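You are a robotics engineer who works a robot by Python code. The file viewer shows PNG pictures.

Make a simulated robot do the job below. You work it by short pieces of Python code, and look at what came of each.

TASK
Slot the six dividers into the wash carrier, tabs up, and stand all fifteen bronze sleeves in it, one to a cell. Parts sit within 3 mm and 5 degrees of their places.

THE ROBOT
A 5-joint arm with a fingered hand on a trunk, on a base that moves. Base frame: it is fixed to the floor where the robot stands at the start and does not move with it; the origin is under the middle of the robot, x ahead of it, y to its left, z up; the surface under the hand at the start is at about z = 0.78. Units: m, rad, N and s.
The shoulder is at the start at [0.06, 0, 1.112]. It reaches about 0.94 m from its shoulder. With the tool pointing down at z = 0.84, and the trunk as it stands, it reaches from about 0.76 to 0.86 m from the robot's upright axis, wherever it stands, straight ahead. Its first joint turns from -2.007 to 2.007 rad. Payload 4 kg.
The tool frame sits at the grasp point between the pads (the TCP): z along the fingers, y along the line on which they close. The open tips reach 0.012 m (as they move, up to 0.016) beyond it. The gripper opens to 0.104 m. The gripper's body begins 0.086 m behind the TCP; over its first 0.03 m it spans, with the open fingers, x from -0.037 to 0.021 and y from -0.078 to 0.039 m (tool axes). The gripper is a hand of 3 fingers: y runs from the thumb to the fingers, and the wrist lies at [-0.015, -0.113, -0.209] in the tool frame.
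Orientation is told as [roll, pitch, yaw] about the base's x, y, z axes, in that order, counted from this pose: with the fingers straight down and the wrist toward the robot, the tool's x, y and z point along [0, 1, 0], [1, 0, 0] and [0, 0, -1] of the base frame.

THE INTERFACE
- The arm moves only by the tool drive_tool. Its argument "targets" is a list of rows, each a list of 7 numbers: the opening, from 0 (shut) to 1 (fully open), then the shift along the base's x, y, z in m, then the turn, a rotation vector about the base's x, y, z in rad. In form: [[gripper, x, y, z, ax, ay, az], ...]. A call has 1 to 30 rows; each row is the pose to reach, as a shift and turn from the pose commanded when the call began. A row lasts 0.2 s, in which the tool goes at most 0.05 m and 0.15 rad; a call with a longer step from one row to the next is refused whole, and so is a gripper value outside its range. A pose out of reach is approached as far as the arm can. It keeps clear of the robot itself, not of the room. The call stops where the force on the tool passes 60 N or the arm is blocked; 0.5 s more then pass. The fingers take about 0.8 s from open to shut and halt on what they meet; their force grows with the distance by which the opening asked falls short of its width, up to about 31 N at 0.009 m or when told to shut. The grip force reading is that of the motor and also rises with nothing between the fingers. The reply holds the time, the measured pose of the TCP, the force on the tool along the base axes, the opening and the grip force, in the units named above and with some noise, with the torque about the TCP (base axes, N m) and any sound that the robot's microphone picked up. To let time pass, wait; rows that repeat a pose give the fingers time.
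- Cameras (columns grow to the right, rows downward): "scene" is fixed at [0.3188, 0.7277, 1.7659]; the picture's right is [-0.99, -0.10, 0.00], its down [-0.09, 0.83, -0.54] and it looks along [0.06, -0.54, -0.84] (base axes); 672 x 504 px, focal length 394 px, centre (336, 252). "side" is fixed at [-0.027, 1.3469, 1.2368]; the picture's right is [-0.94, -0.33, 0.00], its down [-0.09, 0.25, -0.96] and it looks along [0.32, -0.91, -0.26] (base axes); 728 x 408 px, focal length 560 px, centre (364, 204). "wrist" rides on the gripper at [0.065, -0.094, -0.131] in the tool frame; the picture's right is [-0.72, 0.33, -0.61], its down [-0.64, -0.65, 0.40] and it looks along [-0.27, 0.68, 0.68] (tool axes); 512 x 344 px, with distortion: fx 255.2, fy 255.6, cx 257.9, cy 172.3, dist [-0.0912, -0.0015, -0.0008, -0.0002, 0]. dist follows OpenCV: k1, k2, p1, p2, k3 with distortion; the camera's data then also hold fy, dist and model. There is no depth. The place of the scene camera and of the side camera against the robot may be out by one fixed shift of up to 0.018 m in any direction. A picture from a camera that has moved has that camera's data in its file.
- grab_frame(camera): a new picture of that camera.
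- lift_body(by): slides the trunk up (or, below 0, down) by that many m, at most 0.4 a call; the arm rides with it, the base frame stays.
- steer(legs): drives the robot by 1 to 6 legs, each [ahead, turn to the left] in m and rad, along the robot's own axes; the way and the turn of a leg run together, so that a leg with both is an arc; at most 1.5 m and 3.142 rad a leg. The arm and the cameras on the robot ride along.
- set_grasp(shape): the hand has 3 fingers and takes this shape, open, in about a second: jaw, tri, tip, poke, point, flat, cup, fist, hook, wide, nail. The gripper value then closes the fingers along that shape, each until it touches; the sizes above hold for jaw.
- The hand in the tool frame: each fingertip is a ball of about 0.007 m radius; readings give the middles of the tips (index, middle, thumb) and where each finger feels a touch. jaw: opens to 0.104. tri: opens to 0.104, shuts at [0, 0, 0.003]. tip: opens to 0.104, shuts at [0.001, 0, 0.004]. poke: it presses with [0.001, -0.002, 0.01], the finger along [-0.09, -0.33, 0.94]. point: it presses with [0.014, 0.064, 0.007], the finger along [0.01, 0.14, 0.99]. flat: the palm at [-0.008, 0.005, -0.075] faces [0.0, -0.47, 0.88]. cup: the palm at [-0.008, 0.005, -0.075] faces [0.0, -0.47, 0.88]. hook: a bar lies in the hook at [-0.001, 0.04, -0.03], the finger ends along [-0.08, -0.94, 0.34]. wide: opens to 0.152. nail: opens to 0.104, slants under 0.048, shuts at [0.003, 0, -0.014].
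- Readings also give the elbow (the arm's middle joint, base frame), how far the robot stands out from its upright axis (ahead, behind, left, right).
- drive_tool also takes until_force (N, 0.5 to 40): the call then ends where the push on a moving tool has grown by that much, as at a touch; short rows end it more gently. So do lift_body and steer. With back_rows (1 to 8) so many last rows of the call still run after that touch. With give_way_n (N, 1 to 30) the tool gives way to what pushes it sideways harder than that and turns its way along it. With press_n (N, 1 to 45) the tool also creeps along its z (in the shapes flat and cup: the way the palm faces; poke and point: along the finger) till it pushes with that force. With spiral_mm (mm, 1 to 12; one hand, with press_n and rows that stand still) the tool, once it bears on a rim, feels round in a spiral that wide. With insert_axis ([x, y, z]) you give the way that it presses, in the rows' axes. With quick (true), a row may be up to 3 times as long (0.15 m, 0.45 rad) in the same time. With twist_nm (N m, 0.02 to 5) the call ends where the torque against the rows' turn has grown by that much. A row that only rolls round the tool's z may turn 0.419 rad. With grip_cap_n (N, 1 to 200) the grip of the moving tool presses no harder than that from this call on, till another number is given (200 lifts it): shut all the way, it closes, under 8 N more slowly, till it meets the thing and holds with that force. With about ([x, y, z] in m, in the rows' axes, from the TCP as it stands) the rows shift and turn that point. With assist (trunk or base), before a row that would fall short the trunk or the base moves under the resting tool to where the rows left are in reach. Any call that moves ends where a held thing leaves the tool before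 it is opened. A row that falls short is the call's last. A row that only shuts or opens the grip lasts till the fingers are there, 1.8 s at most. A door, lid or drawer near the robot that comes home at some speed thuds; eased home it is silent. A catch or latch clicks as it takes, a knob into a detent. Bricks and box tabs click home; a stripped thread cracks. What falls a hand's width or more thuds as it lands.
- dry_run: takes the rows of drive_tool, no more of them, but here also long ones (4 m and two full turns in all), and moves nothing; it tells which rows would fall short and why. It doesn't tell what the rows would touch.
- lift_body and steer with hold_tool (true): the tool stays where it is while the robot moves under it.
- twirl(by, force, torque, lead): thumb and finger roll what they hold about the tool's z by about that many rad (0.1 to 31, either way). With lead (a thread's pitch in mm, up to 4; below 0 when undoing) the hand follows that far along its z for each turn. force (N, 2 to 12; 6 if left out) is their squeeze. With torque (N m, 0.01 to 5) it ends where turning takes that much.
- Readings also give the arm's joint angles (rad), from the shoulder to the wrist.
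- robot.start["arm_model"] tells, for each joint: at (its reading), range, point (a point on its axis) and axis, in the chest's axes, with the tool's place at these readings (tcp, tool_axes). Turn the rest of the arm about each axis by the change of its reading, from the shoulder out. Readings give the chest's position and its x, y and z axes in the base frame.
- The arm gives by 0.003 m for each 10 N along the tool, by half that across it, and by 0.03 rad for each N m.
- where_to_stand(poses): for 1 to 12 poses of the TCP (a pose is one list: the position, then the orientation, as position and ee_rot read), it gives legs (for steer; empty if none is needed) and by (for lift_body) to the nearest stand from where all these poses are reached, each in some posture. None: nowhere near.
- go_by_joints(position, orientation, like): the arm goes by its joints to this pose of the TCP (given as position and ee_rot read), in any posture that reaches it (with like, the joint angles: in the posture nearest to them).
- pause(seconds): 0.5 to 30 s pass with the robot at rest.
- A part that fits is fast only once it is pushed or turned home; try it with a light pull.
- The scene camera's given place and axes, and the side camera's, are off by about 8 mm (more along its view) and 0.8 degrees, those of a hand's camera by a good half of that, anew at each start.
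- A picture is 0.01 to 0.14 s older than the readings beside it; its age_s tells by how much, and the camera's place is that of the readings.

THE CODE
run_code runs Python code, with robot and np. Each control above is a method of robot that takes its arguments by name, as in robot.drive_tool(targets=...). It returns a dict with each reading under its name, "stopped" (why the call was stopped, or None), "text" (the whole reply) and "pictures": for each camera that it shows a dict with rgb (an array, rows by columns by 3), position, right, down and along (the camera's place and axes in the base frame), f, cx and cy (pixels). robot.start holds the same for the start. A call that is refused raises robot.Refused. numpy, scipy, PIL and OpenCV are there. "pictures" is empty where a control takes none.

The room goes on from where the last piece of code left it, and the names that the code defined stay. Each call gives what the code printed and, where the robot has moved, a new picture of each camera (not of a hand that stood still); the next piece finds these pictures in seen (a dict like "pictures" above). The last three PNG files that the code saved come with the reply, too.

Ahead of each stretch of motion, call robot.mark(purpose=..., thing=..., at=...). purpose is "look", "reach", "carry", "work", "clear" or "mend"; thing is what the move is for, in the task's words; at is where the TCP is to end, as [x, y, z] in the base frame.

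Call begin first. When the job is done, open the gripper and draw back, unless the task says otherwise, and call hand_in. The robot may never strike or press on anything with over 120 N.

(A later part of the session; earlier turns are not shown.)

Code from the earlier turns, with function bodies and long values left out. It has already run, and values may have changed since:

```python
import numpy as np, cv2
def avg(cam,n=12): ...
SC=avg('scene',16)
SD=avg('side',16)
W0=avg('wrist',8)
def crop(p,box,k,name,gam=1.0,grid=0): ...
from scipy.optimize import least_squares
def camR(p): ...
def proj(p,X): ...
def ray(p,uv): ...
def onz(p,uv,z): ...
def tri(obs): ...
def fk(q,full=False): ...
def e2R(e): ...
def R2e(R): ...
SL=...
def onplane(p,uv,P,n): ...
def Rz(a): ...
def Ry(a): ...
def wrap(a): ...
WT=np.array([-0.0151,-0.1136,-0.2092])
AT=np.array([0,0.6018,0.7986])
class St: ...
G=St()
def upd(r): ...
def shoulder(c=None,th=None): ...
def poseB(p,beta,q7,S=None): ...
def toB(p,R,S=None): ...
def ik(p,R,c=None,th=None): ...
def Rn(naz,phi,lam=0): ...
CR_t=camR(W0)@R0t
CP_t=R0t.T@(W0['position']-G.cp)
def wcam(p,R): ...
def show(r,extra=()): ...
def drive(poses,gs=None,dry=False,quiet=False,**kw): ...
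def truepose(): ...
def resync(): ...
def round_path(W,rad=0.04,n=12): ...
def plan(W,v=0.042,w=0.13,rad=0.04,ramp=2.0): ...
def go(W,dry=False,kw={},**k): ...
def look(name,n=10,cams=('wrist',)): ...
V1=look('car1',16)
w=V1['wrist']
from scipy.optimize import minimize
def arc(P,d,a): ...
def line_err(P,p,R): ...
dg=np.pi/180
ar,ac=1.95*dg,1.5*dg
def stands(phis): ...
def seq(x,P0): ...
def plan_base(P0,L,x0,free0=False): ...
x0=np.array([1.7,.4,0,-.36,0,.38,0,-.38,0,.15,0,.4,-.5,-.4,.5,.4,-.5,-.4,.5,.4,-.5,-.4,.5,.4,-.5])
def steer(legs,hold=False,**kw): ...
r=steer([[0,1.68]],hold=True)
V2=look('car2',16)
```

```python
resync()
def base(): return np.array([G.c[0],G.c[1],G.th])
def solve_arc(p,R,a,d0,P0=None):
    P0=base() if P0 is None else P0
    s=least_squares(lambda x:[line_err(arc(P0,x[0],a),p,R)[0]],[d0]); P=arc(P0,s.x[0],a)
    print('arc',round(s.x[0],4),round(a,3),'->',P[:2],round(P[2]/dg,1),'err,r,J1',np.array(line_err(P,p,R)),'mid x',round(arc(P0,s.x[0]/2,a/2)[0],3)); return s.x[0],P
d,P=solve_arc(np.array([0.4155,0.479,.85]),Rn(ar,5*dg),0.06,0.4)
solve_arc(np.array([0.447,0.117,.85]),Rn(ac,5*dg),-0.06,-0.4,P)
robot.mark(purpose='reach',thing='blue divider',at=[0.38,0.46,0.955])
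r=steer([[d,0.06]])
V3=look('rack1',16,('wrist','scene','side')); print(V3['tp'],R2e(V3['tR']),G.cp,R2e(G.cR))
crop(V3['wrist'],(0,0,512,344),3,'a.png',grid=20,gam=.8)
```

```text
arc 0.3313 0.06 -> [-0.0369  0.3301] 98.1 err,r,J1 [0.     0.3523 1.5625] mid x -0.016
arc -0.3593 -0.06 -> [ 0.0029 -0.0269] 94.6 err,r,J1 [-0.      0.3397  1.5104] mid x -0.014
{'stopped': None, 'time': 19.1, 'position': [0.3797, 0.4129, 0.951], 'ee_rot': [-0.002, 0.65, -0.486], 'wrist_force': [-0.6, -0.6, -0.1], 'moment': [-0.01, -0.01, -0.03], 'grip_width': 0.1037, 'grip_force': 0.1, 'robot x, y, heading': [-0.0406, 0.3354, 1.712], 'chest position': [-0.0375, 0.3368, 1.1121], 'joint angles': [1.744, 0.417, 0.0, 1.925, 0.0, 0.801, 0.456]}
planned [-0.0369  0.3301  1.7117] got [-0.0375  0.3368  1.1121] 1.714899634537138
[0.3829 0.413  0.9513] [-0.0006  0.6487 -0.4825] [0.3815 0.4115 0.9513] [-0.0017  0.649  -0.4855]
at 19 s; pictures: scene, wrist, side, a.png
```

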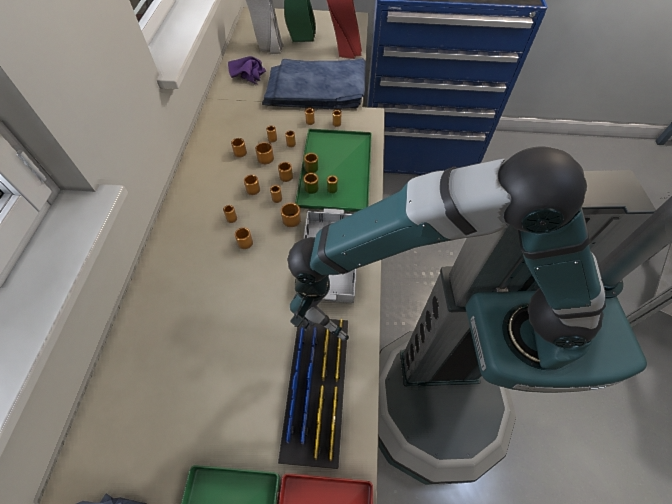

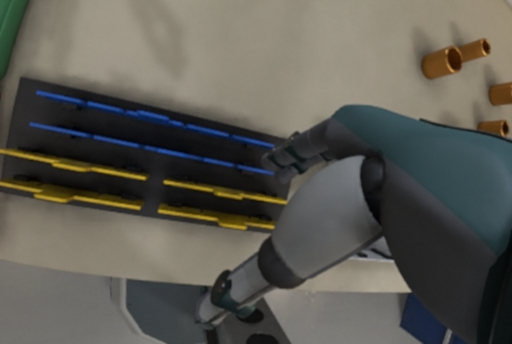

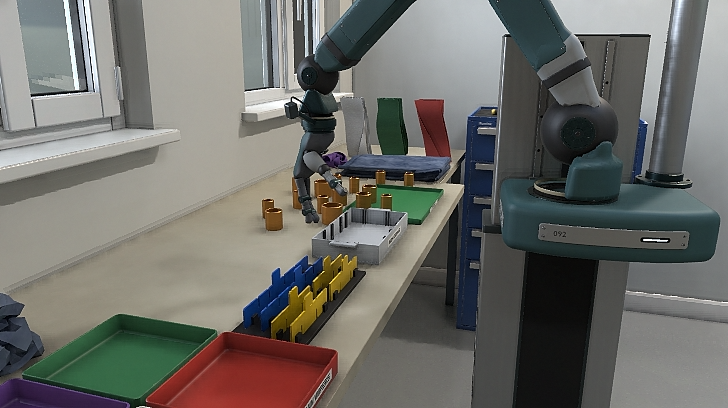

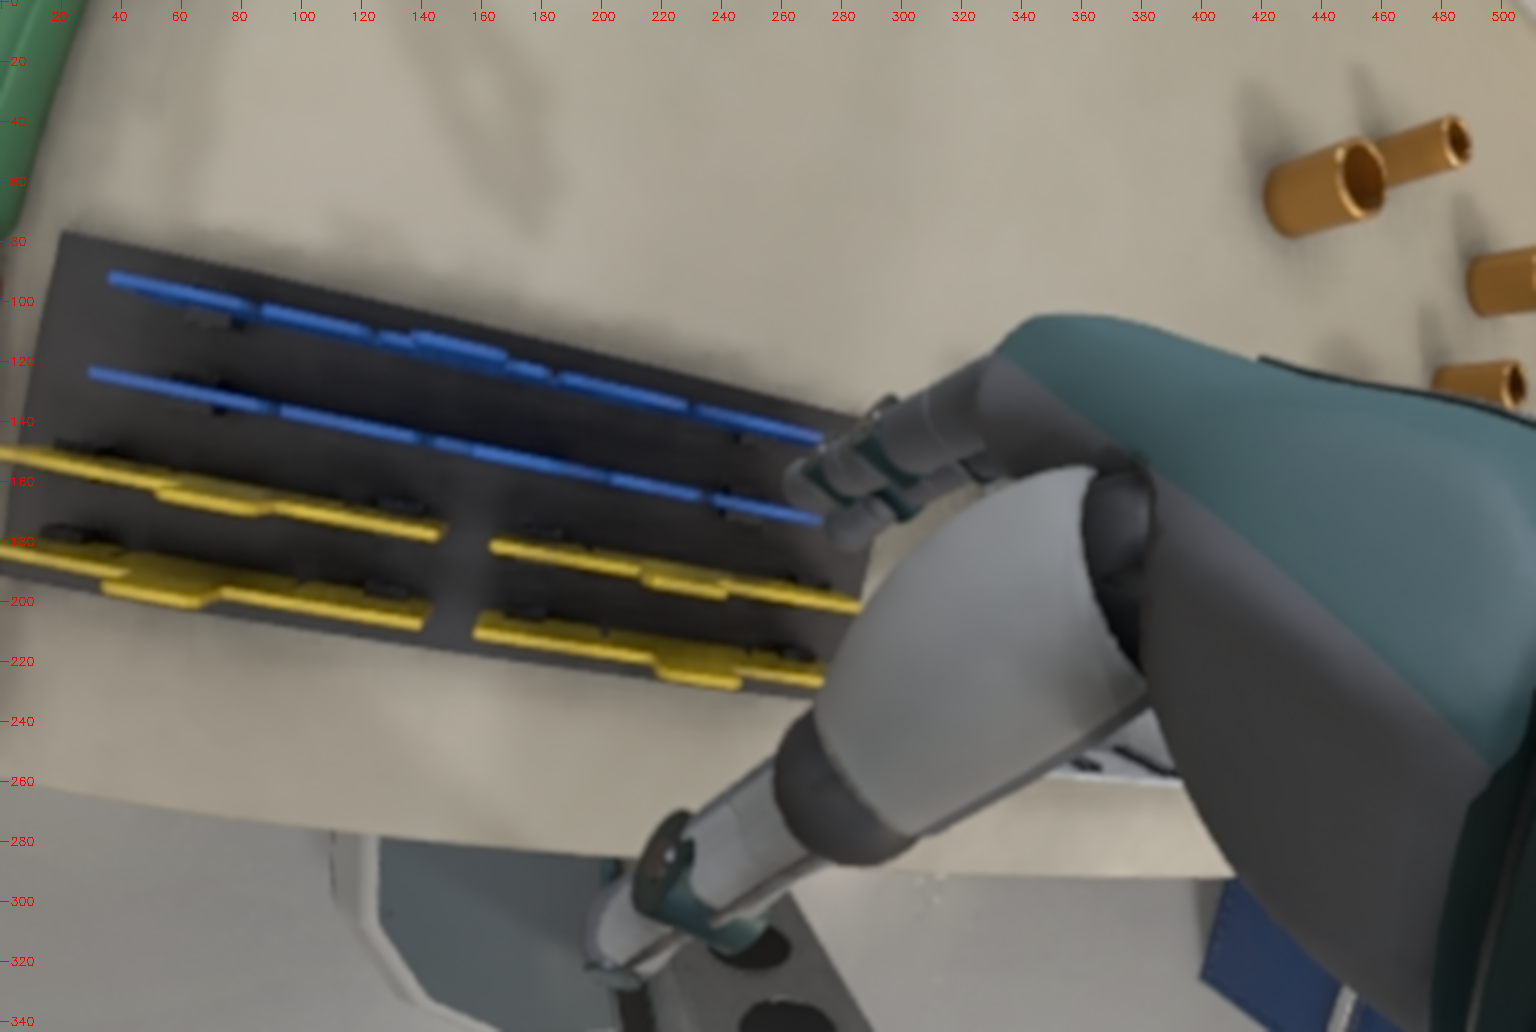

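```python
w=V3['wrist']
print(onz(w,[(29.5,123.5),(91,136),(142,146.5),(202,159),(235,165.5),(274,173)],0.826))
print(onz(w,[(36.5,91.5),(85,102),(123,110.5),(185,125),(231,136),(274,146)],0.826))
print(onz(w,[(137,112),(168,118),(158,150),(187,156)],0.848))
crop(w,(110,100,250,180),9,'b.png',grid=10)
def solve_phi(p,naz,phi0,lam=0):
    s=least_squares(lambda x:[line_err(base(),p,Rn(naz,x[0],lam))[0]],[phi0]); return s.x[0]
def wp(p,R,g):
    b,q7,e=toB(np.array(p),R); return [*p,b,q7,g]
pg=np.array([0.4165,0.478,0.885]); phi=solve_phi(pg,ar,0.1); R=Rn(ar,phi); print(phi/dg,ik(pg,R))
robot.mark(purpose='reach',thing='blue divider',at=list(map(float,pg)))
r=go([wp(pg,R,0.14)])
V4=look('rack2',16,('wrist','scene','side')); print(V4['tp'],R2e(V4['tR']),G.cp,R2e(G.cR),r['fingertips'])
crop(V4['wrist'],(0,0,512,344),3,'a.png',grid=20,gam=.8)
```

```text
[[0.4124 0.6184 0.826 ]
 [0.4139 0.5581 0.826 ]
 [0.415  0.5076 0.826 ]
 [0.4163 0.4441 0.826 ]
 [0.4174 0.4063 0.826 ]
 [0.4192 0.3578 0.826 ]]
[[0.4446 0.6189 0.826 ]
 [0.4457 0.571  0.826 ]
 [0.4466 0.5337 0.826 ]
 [0.4478 0.4699 0.826 ]
 [0.4489 0.4184 0.826 ]
 [0.4504 0.3655 0.826 ]]
[[0.4462 0.5161 0.848 ]
 [0.448  0.487  0.848 ]
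 [0.4153 0.4894 0.848 ]
 [0.4159 0.4611 0.848 ]]
4.326661579346281 (array([ 1.5811,  0.4404,  2.2934, -0.2418,  0.1251]), np.float64(0.35383509956968934), np.float64(-3.938125862660208e-09))
{"joints allow a turn about the tool's z of": [0.0, 0.0]}
{'stopped': None, 'time': 21.1, 'position': [0.4151, 0.4785, 0.8841], 'ee_rot': [0.074, 0.002, 0.038], 'wrist_force': [1.1, 0.2, 0.3], 'moment': [0.03, 0.0, -0.02], 'grip_width': 0.0158, 'grip_force': 0.0}
[0.4162 0.4792 0.8842] [0.075  0.0005 0.0393] [0.4165 0.478  0.885 ] [ 0.0755 -0.      0.034 ] [[0.0067, 0.0132, 0.0046], [-0.0111, 0.0139, 0.0039], [0.0002, -0.0157, 0.0029]]
at 21 s; pictures: scene, wrist, side, b.png, a.png
```

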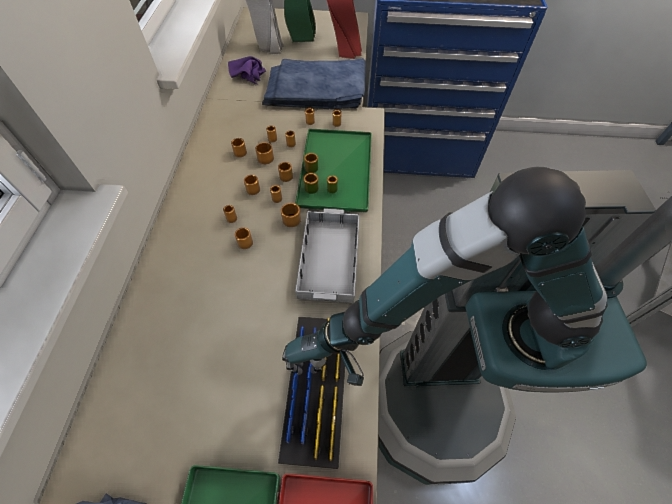

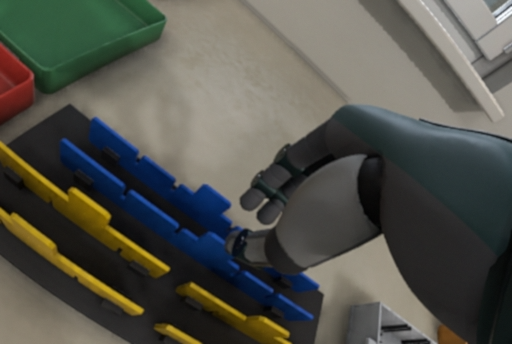

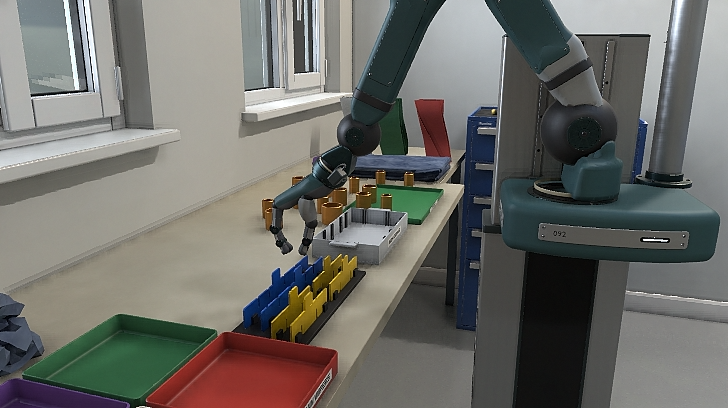

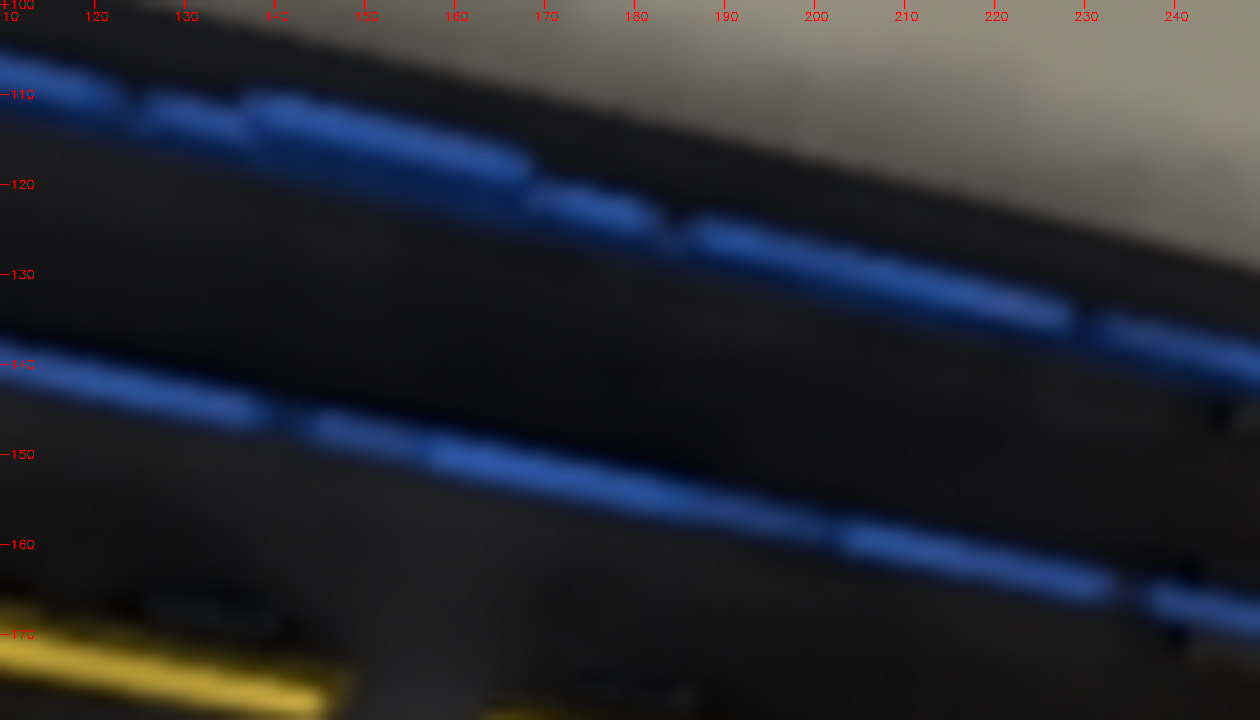

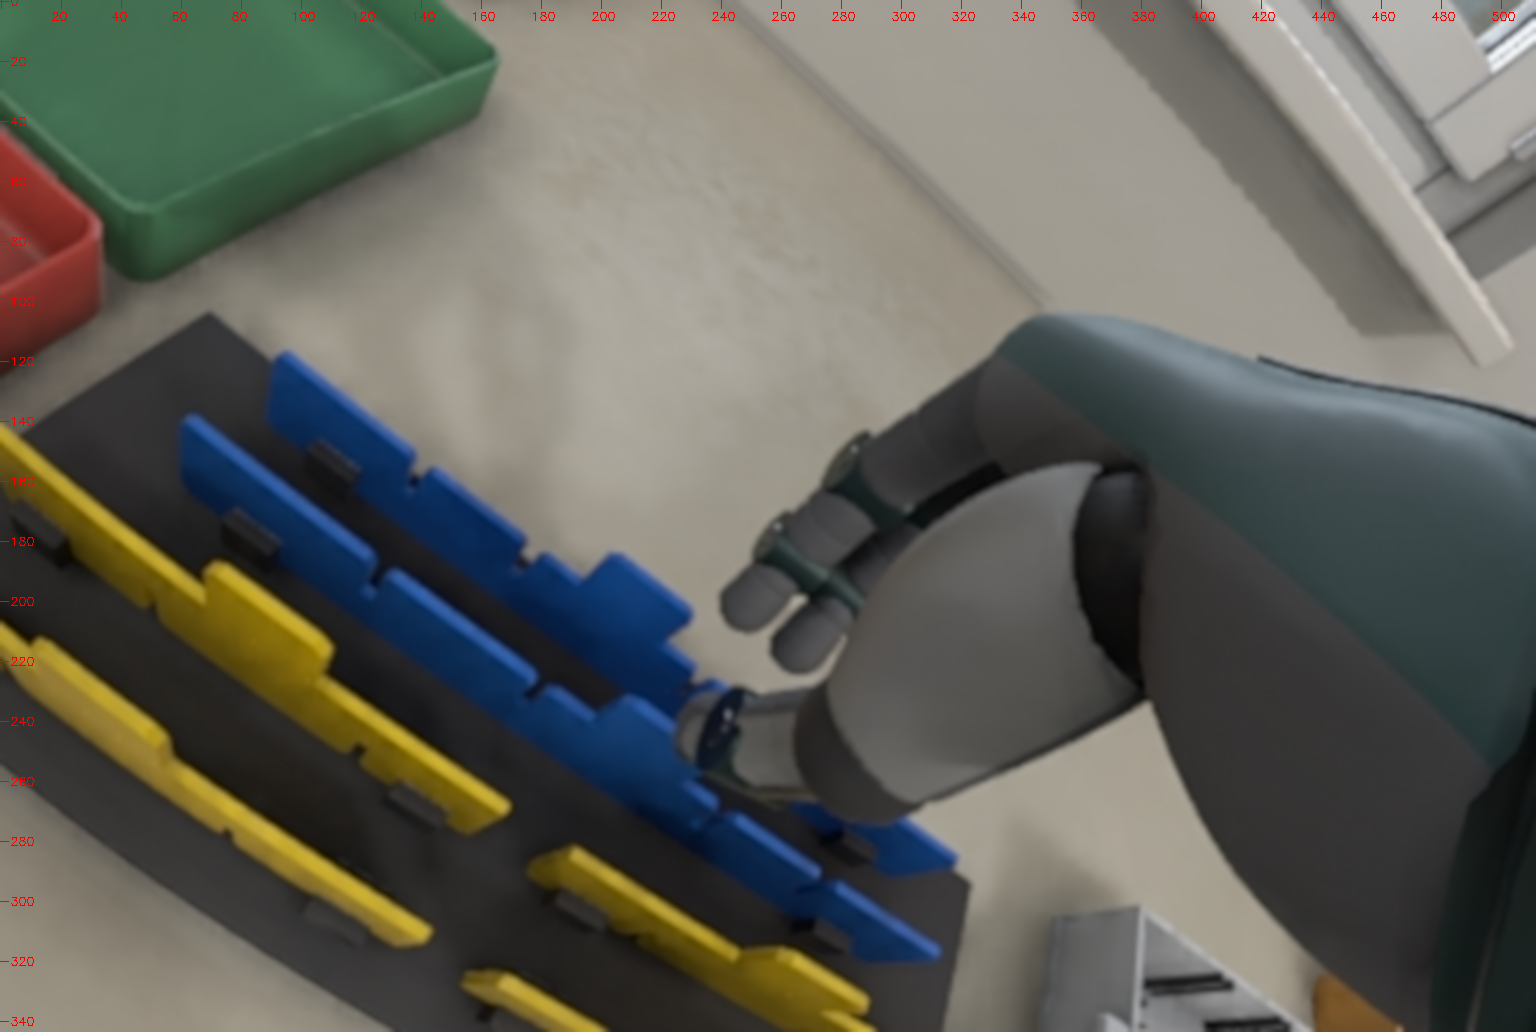

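```python
crop(V4['side'],(255,150,365,300),8,'a.png',grid=10,gam=.8)
crop(V4['wrist'],(50,105,190,260),7,'b.png',grid=10,gam=.65)
crop(V4['wrist'],(160,170,330,330),7,'c.png',grid=10,gam=.65)
tips=np.array(r['fingertips']); print(proj(V4['wrist'],V4['tp']+tips@V4['tR'].T),proj(V4['side'],V4['tp']+tips@V4['tR'].T))
tips=np.array(robot.start['fingertips']); print(proj(W0,W0['tp']+tips@W0['tR'].T))
```

```text
[[248.3187 204.2831]
 [267.0896 218.0377]
 [241.4949 243.0214]] [[283.0279 254.0243]
 [286.7768 251.1039]
 [299.092  253.7968]]
[[269.4599 164.0191]
 [282.6438 176.7629]
 [212.1698 311.1698]]
at 21 s; pictures: a.png, b.png, c.png
```

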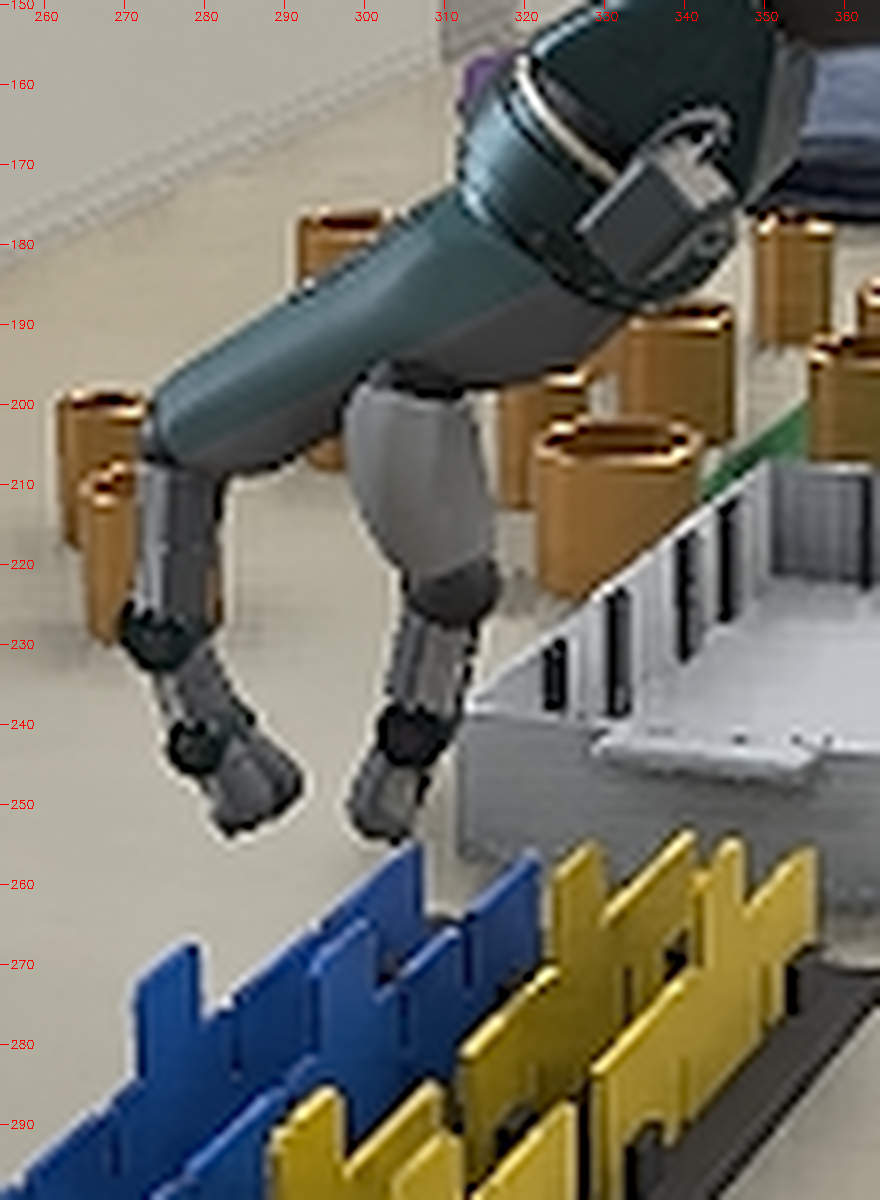

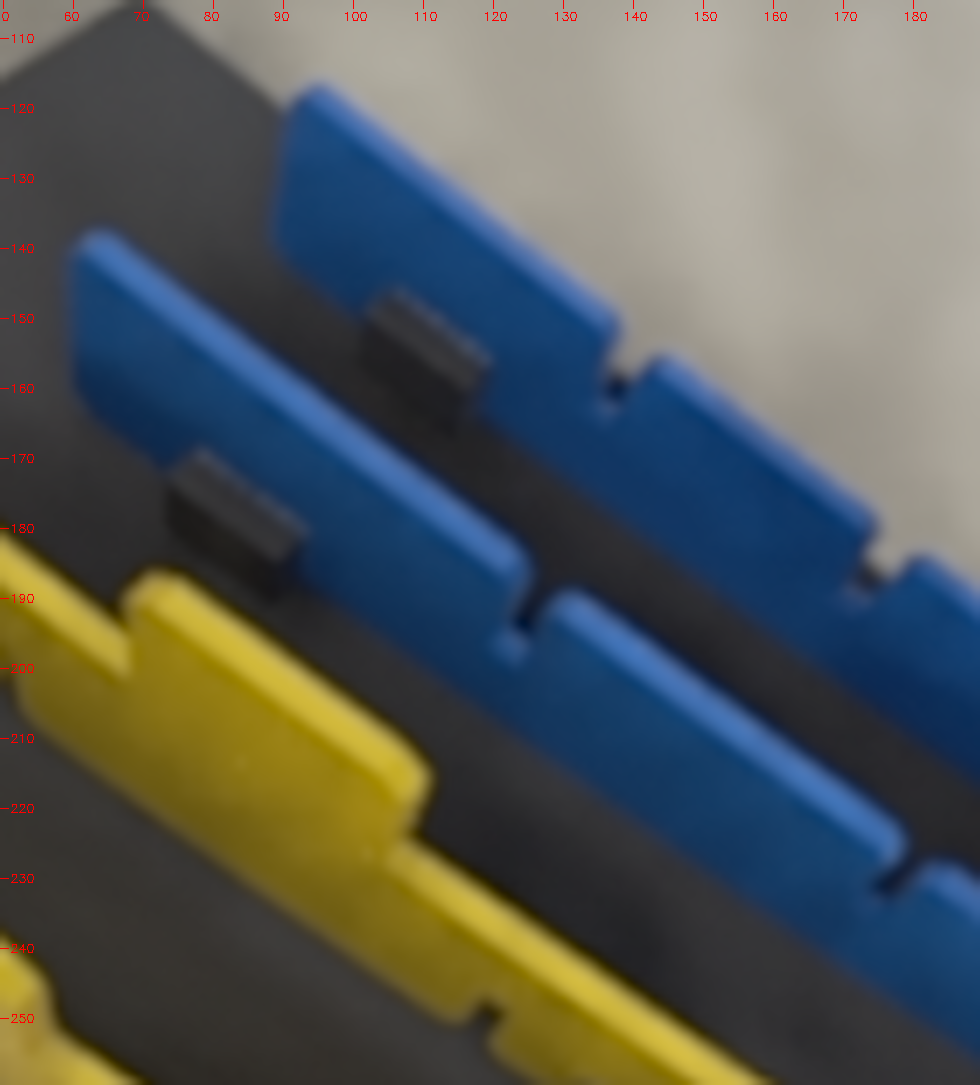

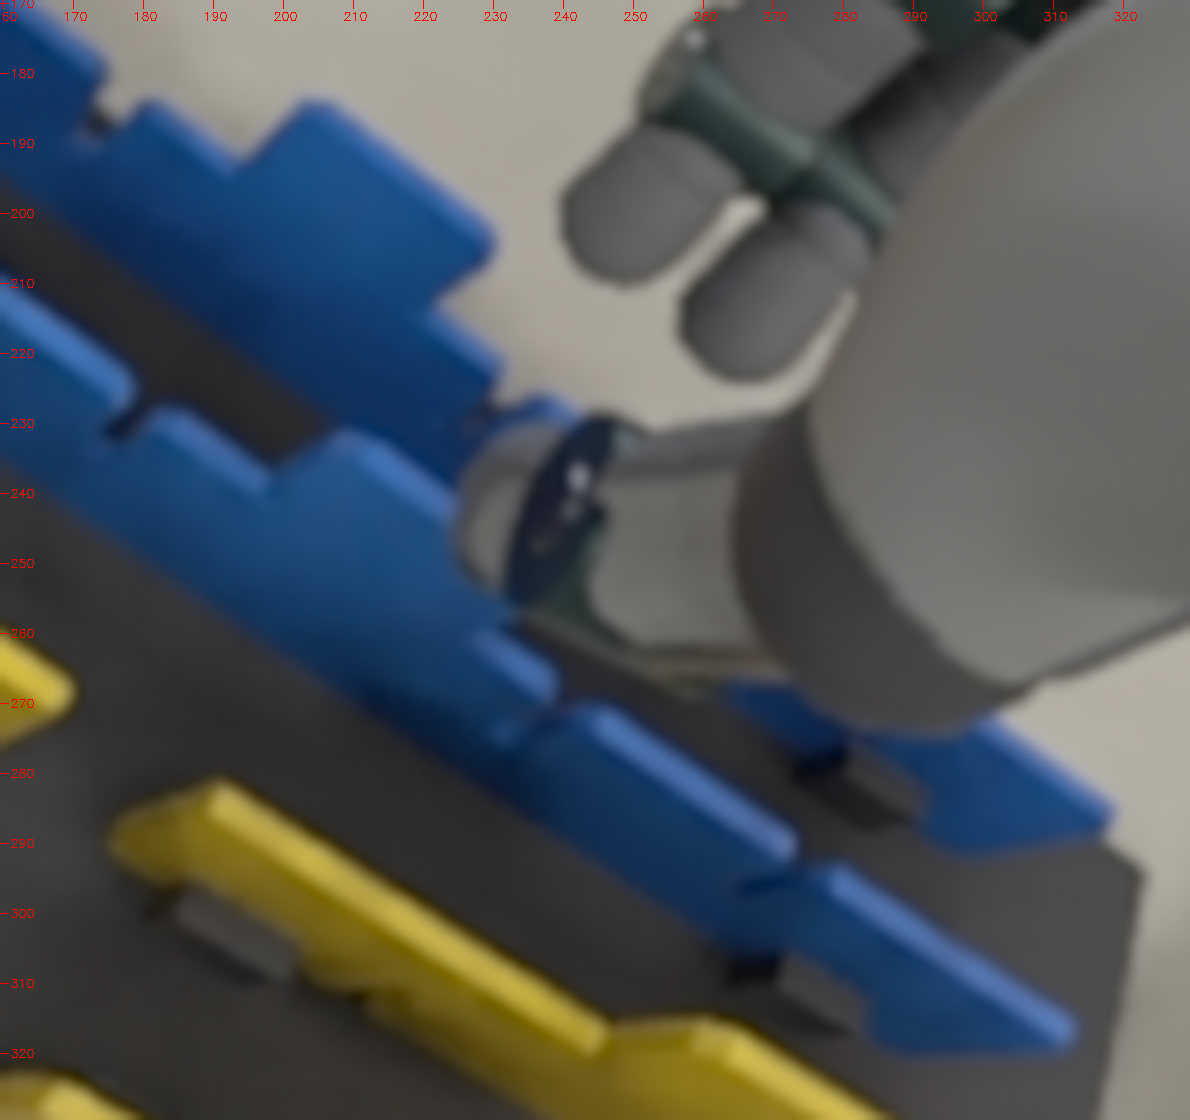

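```python
from scipy.ndimage import map_coordinates, gaussian_filter1d
import time
PR={};P={}
def par(n,v,s): P[n]=np.array(v,float).copy(); PR[n]=(np.array(v,float).copy(),np.broadcast_to(np.array(s,float),np.shape(v)).copy())
def rv(v): return cv2.Rodrigues(np.asarray(v,float))[0]
par('scene',np.zeros(6),[.015]*3+[.015]*3); par('side',np.zeros(6),[.015]*3+[.015]*3); par('he',np.zeros(6),[.004]*3+[.007]*3)
par('car',[0.408,0.127,0.026],[.05,.05,.1]); par('ztop',[0.828],[.02])
par('cdim',[0.154,0.271,0.040],[.01,.01,.005])   # rim centre lines; depth
par('gx',[0.036,-0.026],.01); par('gy',[-0.0845,-0.0445,0.0185,0.0705],.01); par('rib',[0.0035],[.002])
par('B',[0.265,0.036,0.0035,-0.013,0.028,0.022],[.01,.005,.002,.01,.005,.005])  # L,H,T,tab centre,tab width,tab height
par('Y',[0.149,0.036,0.0035,0.005,0.028,0.022],[.01,.005,.002,.01,.005,.005])
par('Bs',[-0.0845,-0.0445,0.0185,0.0705],.01); par('Ys',[0.036,-0.026],.01); par('slot',[0.005],[.002])
par('zr',[0.790],[.02])
# plate frame: u along, n normal, w up; origin bottom centre.  pose: x,y,z,yaw(of u),tilt,lean
for k,(x,y,a) in dict(B1=(0.4155,0.488,np.pi/2),B2=(0.447,0.489,-np.pi/2),Y1=(0.351,0.402,-np.pi/2),Y2=(0.384,0.402,np.pi/2),Y3=(0.379,0.570,-np.pi/2),Y4=(0.347,0.569,np.pi/2)).items():
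    par(k+'r',[x,y,0,a+0.03,0,0],[.02,.02,.0002,.1,.001,.03])
par('sr',[0.015,0.021,0.027],.004); par('sh',[0.05],.006); par('zt',[0.784],[.02]); par('tray',[0.004],[.003])
for k,(a,b,s_) in SL.items(): par(k,tri([(SC,a),(SD,b)])[0][:2]+[0.004,0.012],.03)
def stop(P,k): return np.r_[P[k],P['zt'][0]+P['sh'][0]+(P['tray'][0] if k in('S6','M3','M4') else 0)]
class View:
    def __init__(s,name,kind,pic,tp=None,tR=None):
        s.name,s.kind,s.pic,s.tp,s.tR=name,kind,pic,tp,tR; s.R0=camR(pic); s.pts=[]; s.objs=[]; s.meas=[]
        a=pic['f32']; s.ch={'g':a.mean(2),'B':a[...,2]-a[...,0],'Y':(a[...,0]+a[...,1])/2-a[...,2],'O':a[...,0]-a[...,2]}
        s.mask=np.zeros(a.shape[:2],np.uint8)
        if kind=='wrist': par('v'+name,np.zeros(6),[.001]*3+[.002]*3)
    def tool(s,P):
        e=P['v'+s.name]; return s.tp+e[:3],rv(e[3:])@s.tR
    def cam(s,P):
        if s.kind=='wrist':
            p,R=s.tool(P); h=P['he']; return p+R@(CP_t+h[:3]),CR_t@rv(h[3:]).T@R.T
        e=P[s.kind]; return s.pic['position']+e[:3],s.R0@rv(e[3:]).T
    def proj(s,P,X,cam=None):
        c,M=s.cam(P) if cam is None else cam; p=s.pic; Y=(np.atleast_2d(X)-c)@M.T; x=Y[:,0]/Y[:,2]; y=Y[:,1]/Y[:,2]
        if s.kind=='wrist':
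            k1,k2,p1,p2,k3=p['dist']; r2=np.minimum(x*x+y*y,3.); g=1+k1*r2+k2*r2*r2
            x,y=x*g+2*p1*x*y+p2*(r2+2*x*x), y*g+p1*(r2+2*y*y)+2*p2*x*y
        return np.c_[p['f']*x+p['cx'],p.get('fy',p['f'])*y+p['cy']]
    def d(s):
        c,M=s.cam(P); d={k:v for k,v in s.pic.items() if k in('f','fy','cx','cy','dist')}; d.update(position=c,right=M[0],down=M[1],along=M[2]); return d
def carX(P,X,key='car'):
    c=P[key]; return np.atleast_2d(X)@Rz(c[2]).T+[c[0],c[1],P['ztop'][0]]
def plateT(P,key):
    e=P[key]; R=rv([0,0,e[3]])@rv([0,e[4],0])@rv([e[5],0,0]); return np.array([e[0],e[1],e[2]+(P['zr'][0] if key.endswith('r') else 0)]),R
def plateX(P,key,X):
    t,R=plateT(P,key); return np.atleast_2d(X)@R.T+t
VS={}
def addv(name,kind,pic,tp=None,tR=None): VS[name]=View(name,kind,pic,tp,tR); return VS[name]
sc=addv('sc','scene',SC); sd=addv('sd','side',SD); w0=addv('w0','wrist',W0,W0['tp'],W0['tR'])
for n,V in dict(w1=V1,w2=V2,w3=V3,w4=V4).items(): addv(n,'wrist',V['wrist'],V['tp'],V['tR'])
def pt(v,f,uv,s=1.0): VS[v].pts.append((f,np.array(uv,float),s))
for k,(a,b,_) in SL.items():
    f=lambda P,k=k:stop(P,k); pt('sc',f,a); pt('sd',f,b)
for v,D in dict(w0={'M1':(118,125),'L1':(93.5,186.5),'S3':(175,200.3),'S4':(160.5,252.5)},w1={'L2':(292.5,102.7),'S5':(354.5,74.5),'M5':(380.5,22)},w3={'M6':(453.3,59),'S7':(485,47)}).items():
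    for k,uv in D.items(): pt(v,lambda P,k=k:stop(P,k),uv,1.5)
cc=lambda i,j:(lambda P:carX(P,[i*P['cdim'][0]/2,j*P['cdim'][1]/2,0]))
for ij,a,b in [((1,-1),(307.7,211),(350.5,207.5)),((-1,-1),(358,214),(406.5,212)),((-1,1),(353.2,294.7),(378,245.5)),((1,1),(295.7,290.5),(311.5,238.3))]:
    pt('sc',cc(*ij),a); pt('sd',cc(*ij),b)
pt('w1',cc(1,1),(34.5,100.3)); pt('w1',cc(-1,1),(19,252.3)); pt('w4',cc(1,1),(379,302.5))
dc=lambda k,e:(lambda P:plateX(P,k+'r',[e*P[k[0]][0]/2,0,P[k[0]][1]]))
for (k,e),(a,b) in zip([('B2',1),('B1',-1),('Y2',-1),('Y1',1),('Y3',1),('Y4',-1),('B2',-1),('B1',1),('Y3',-1),('Y4',1),('Y2',1),('Y1',-1)],[((302,326),(306.3,255.3)),((314.2,327),(321,256)),((328.2,317.5),(340.5,254)),((341,318.3),(355.5,256)),((322,384.8),(308.5,285)),((335.3,386),(325,288)),((287,442.5),(243.5,309.5)),((301.7,443.5),(261,312)),((315,457),(271,321.7)),((330,459),(290.3,325)),((322.8,376),(313,281)),((336.4,377),(329.5,283))]):
    pt('sc',dc(k,e),a,1.5); pt('sd',dc(k,e),b,1.5)
for ke,uv in [(('B1',1),(29.5,123.5)),(('B1',-1),(274,173)),(('B2',-1),(36.5,91.5)),(('Y3',1),(146.5,177.5)),(('Y2',1),(163,181.5)),(('Y4',-1),(140.5,207.5)),(('Y1',-1),(158,210.5))]: pt('w3',dc(*ke),uv)
for ke,uv in [(('B1',1),(62,138)),(('B1',-1),(312.7,317.5)),(('B2',-1),(93.3,116.7)),(('B2',1),(318.3,286.5)),(('Y3',1),(169.5,269)),(('Y2',1),(189.5,283)),(('Y4',-1),(143,311))]: pt('w4',dc(*ke),uv)
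def tipf(v,t): 
    def f(P):
        p,R=VS[v].tool(P); return p+R@np.array(t)
    return f
ft=V4['r']['fingertips']; pt('w4',tipf('w4',ft[0]),(248.8,200.7),1.); pt('w4',tipf('w4',ft[1]),(266,214.7),1.)
def solve(names,views,verbose=True,loss='soft_l1',nfev=25):
    sz=[P[n].size for n in names]; ix=np.r_[0,np.cumsum(sz)]; sg=np.concatenate([PR[n][1] for n in names]); mu=np.concatenate([PR[n][0] for n in names])
    def un(x):
        Q=dict(P)
        for n,a,b in zip(names,ix[:-1],ix[1:]): Q[n]=x[a:b]
        return Q
    def vres(Q,v):
        o=[]; cam=v.cam(Q)
        if v.pts: o.append(((v.proj(Q,np.vstack([f(Q) for f,_,_ in v.pts]),cam)-np.array([u for _,u,_ in v.pts]))/np.array([s for *_,s in v.pts])[:,None]).ravel())
        for f,sel,m,n,s_ in v.meas: o.append(((v.proj(Q,f(Q)[sel],cam)-m)*n).sum(1)/s_)
        return np.concatenate(o) if o else np.zeros(0)
    x=np.concatenate([P[n] for n in names]); step=np.minimum(sg*1e-2,1e-5)
    class Rec(dict):
        def __getitem__(s,k): used.add(k); return dict.__getitem__(s,k)
    for it in range(nfev):
        H=np.diag(1/sg**2); g=(x-mu)/sg**2
        for v in views:
            used=set(); r0=vres(Rec(un(x)),v)
            if not len(r0): continue
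            cols=[j for n,a,b in zip(names,ix[:-1],ix[1:]) if n in used for j in range(a,b)]
            J=np.zeros((len(r0),len(cols)))
            for c,j in enumerate(cols):
                y=x.copy(); y[j]+=step[j]; J[:,c]=(vres(un(y),v)-r0)/step[j]
            if not cols: continue
            for_w=1/(1+(r0/(1.0 if loss=='cauchy' else 3.))**2)
            H[np.ix_(cols,cols)]+=J.T@(J*for_w[:,None]); g[cols]+=J.T@(r0*for_w)
        dx=-np.linalg.solve(H,g); x=x+dx
        if np.abs(dx).max()<3e-5: break
    Q=un(x); sdv=np.sqrt(np.diag(np.linalg.inv(H))); G.sd={n:sdv[a:b] for n,a,b in zip(names,ix[:-1],ix[1:])}
    for n in names: P[n]=Q[n].copy()
    if verbose: print({v.name:(len(r_),round(float(np.median(np.abs(r_))),2)) for v in views for r_ in [vres(P,v)] if len(r_)})
t=time.time(); solve(list(P),list(VS.values())); print(time.time()-t)
for k in P:
    if k not in SL: print(k,P[k],G.sd[k])
```

```text
{'sc': (62, 0.15), 'sd': (62, 0.12), 'w0': (8, 0.04), 'w1': (10, 0.13), 'w3': (18, 0.22), 'w4': (20, 0.13)}
2.568364381790161
scene [ 0.0041 -0.003  -0.0112  0.0053  0.0019  0.0045] [0.0086 0.0058 0.0078 0.0071 0.0091 0.0027]
side [ 0.0054  0.0023 -0.0081 -0.0006  0.002  -0.0007] [0.0054 0.007  0.0064 0.0038 0.0065 0.0026]
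he [-0.0027 -0.0008  0.0022  0.001  -0.0033 -0.007 ] [0.0012 0.0012 0.0015 0.0049 0.0042 0.0039]
car [0.4059 0.1271 0.0314] [0.0014 0.0021 0.0058]
ztop [0.8253] [0.0019]
cdim [0.1534 0.2692 0.04  ] [0.0013 0.003  0.005 ]
gx [ 0.036 -0.026] [0.01 0.01]
gy [-0.0845 -0.0445  0.0185  0.0705] [0.01 0.01 0.01 0.01]
rib [0.0035] [0.002]
B [ 0.2644  0.0355  0.0035 -0.013   0.028   0.022 ] [0.0022 0.0035 0.002  0.01   0.005  0.005 ]
Y [0.1497 0.0362 0.0035 0.005  0.028  0.022 ] [0.0017 0.0036 0.002  0.01   0.005  0.005 ]
Bs [-0.0845 -0.0445  0.0185  0.0705] [0.01 0.01 0.01 0.01]
Ys [ 0.036 -0.026] [0.01 0.01]
slot [0.005] [0.002]
zr [0.7852] [0.004]
B1r [ 0.4121  0.4881  0.      1.6012  0.     -0.0003] [0.0016 0.0013 0.0002 0.0047 0.001  0.03  ]
B2r [ 0.4441  0.4892 -0.     -1.5417  0.      0.0002] [0.0017 0.0014 0.0002 0.0057 0.001  0.03  ]
Y1r [ 0.3495  0.402   0.     -1.5427  0.      0.0001] [0.002  0.0016 0.0002 0.0182 0.001  0.03  ]
Y2r [ 0.382   0.4033  0.      1.6021 -0.     -0.0002] [0.002  0.0014 0.0002 0.0175 0.001  0.03  ]
Y3r [ 0.3776  0.5711 -0.     -1.5405  0.      0.0001] [0.0019 0.0015 0.0002 0.0152 0.001  0.03  ]
Y4r [ 0.3449  0.5705 -0.      1.6007 -0.     -0.0002] [0.0019 0.0014 0.0002 0.015  0.001  0.03  ]
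sr [0.015 0.021 0.027] [0.004 0.004 0.004]
sh [0.0497] [0.0058]
zt [0.7806] [0.0063]
tray [0.0042] [0.0021]
vw0 [-0.0001 -0.     -0.     -0.      0.0001 -0.    ] [0.001 0.001 0.001 0.002 0.002 0.002]
vw1 [ 0.0001 -0.0003 -0.0001 -0.0004 -0.0001  0.0001] [0.0009 0.0009 0.0009 0.002  0.002  0.0019]
vw2 [0. 0. 0. 0. 0. 0.] [0.001 0.001 0.001 0.002 0.002 0.002]
vw3 [-0.0004  0.0003  0.0002  0.0003  0.0002 -0.0004] [0.0009 0.0008 0.0009 0.0019 0.002  0.0018]
vw4 [ 0.0005 -0.      0.     -0.0003 -0.0002  0.0009] [0.0009 0.0008 0.0009 0.0019 0.002  0.0019]
at 21 s; pictures: none, as the robot has not moved
```

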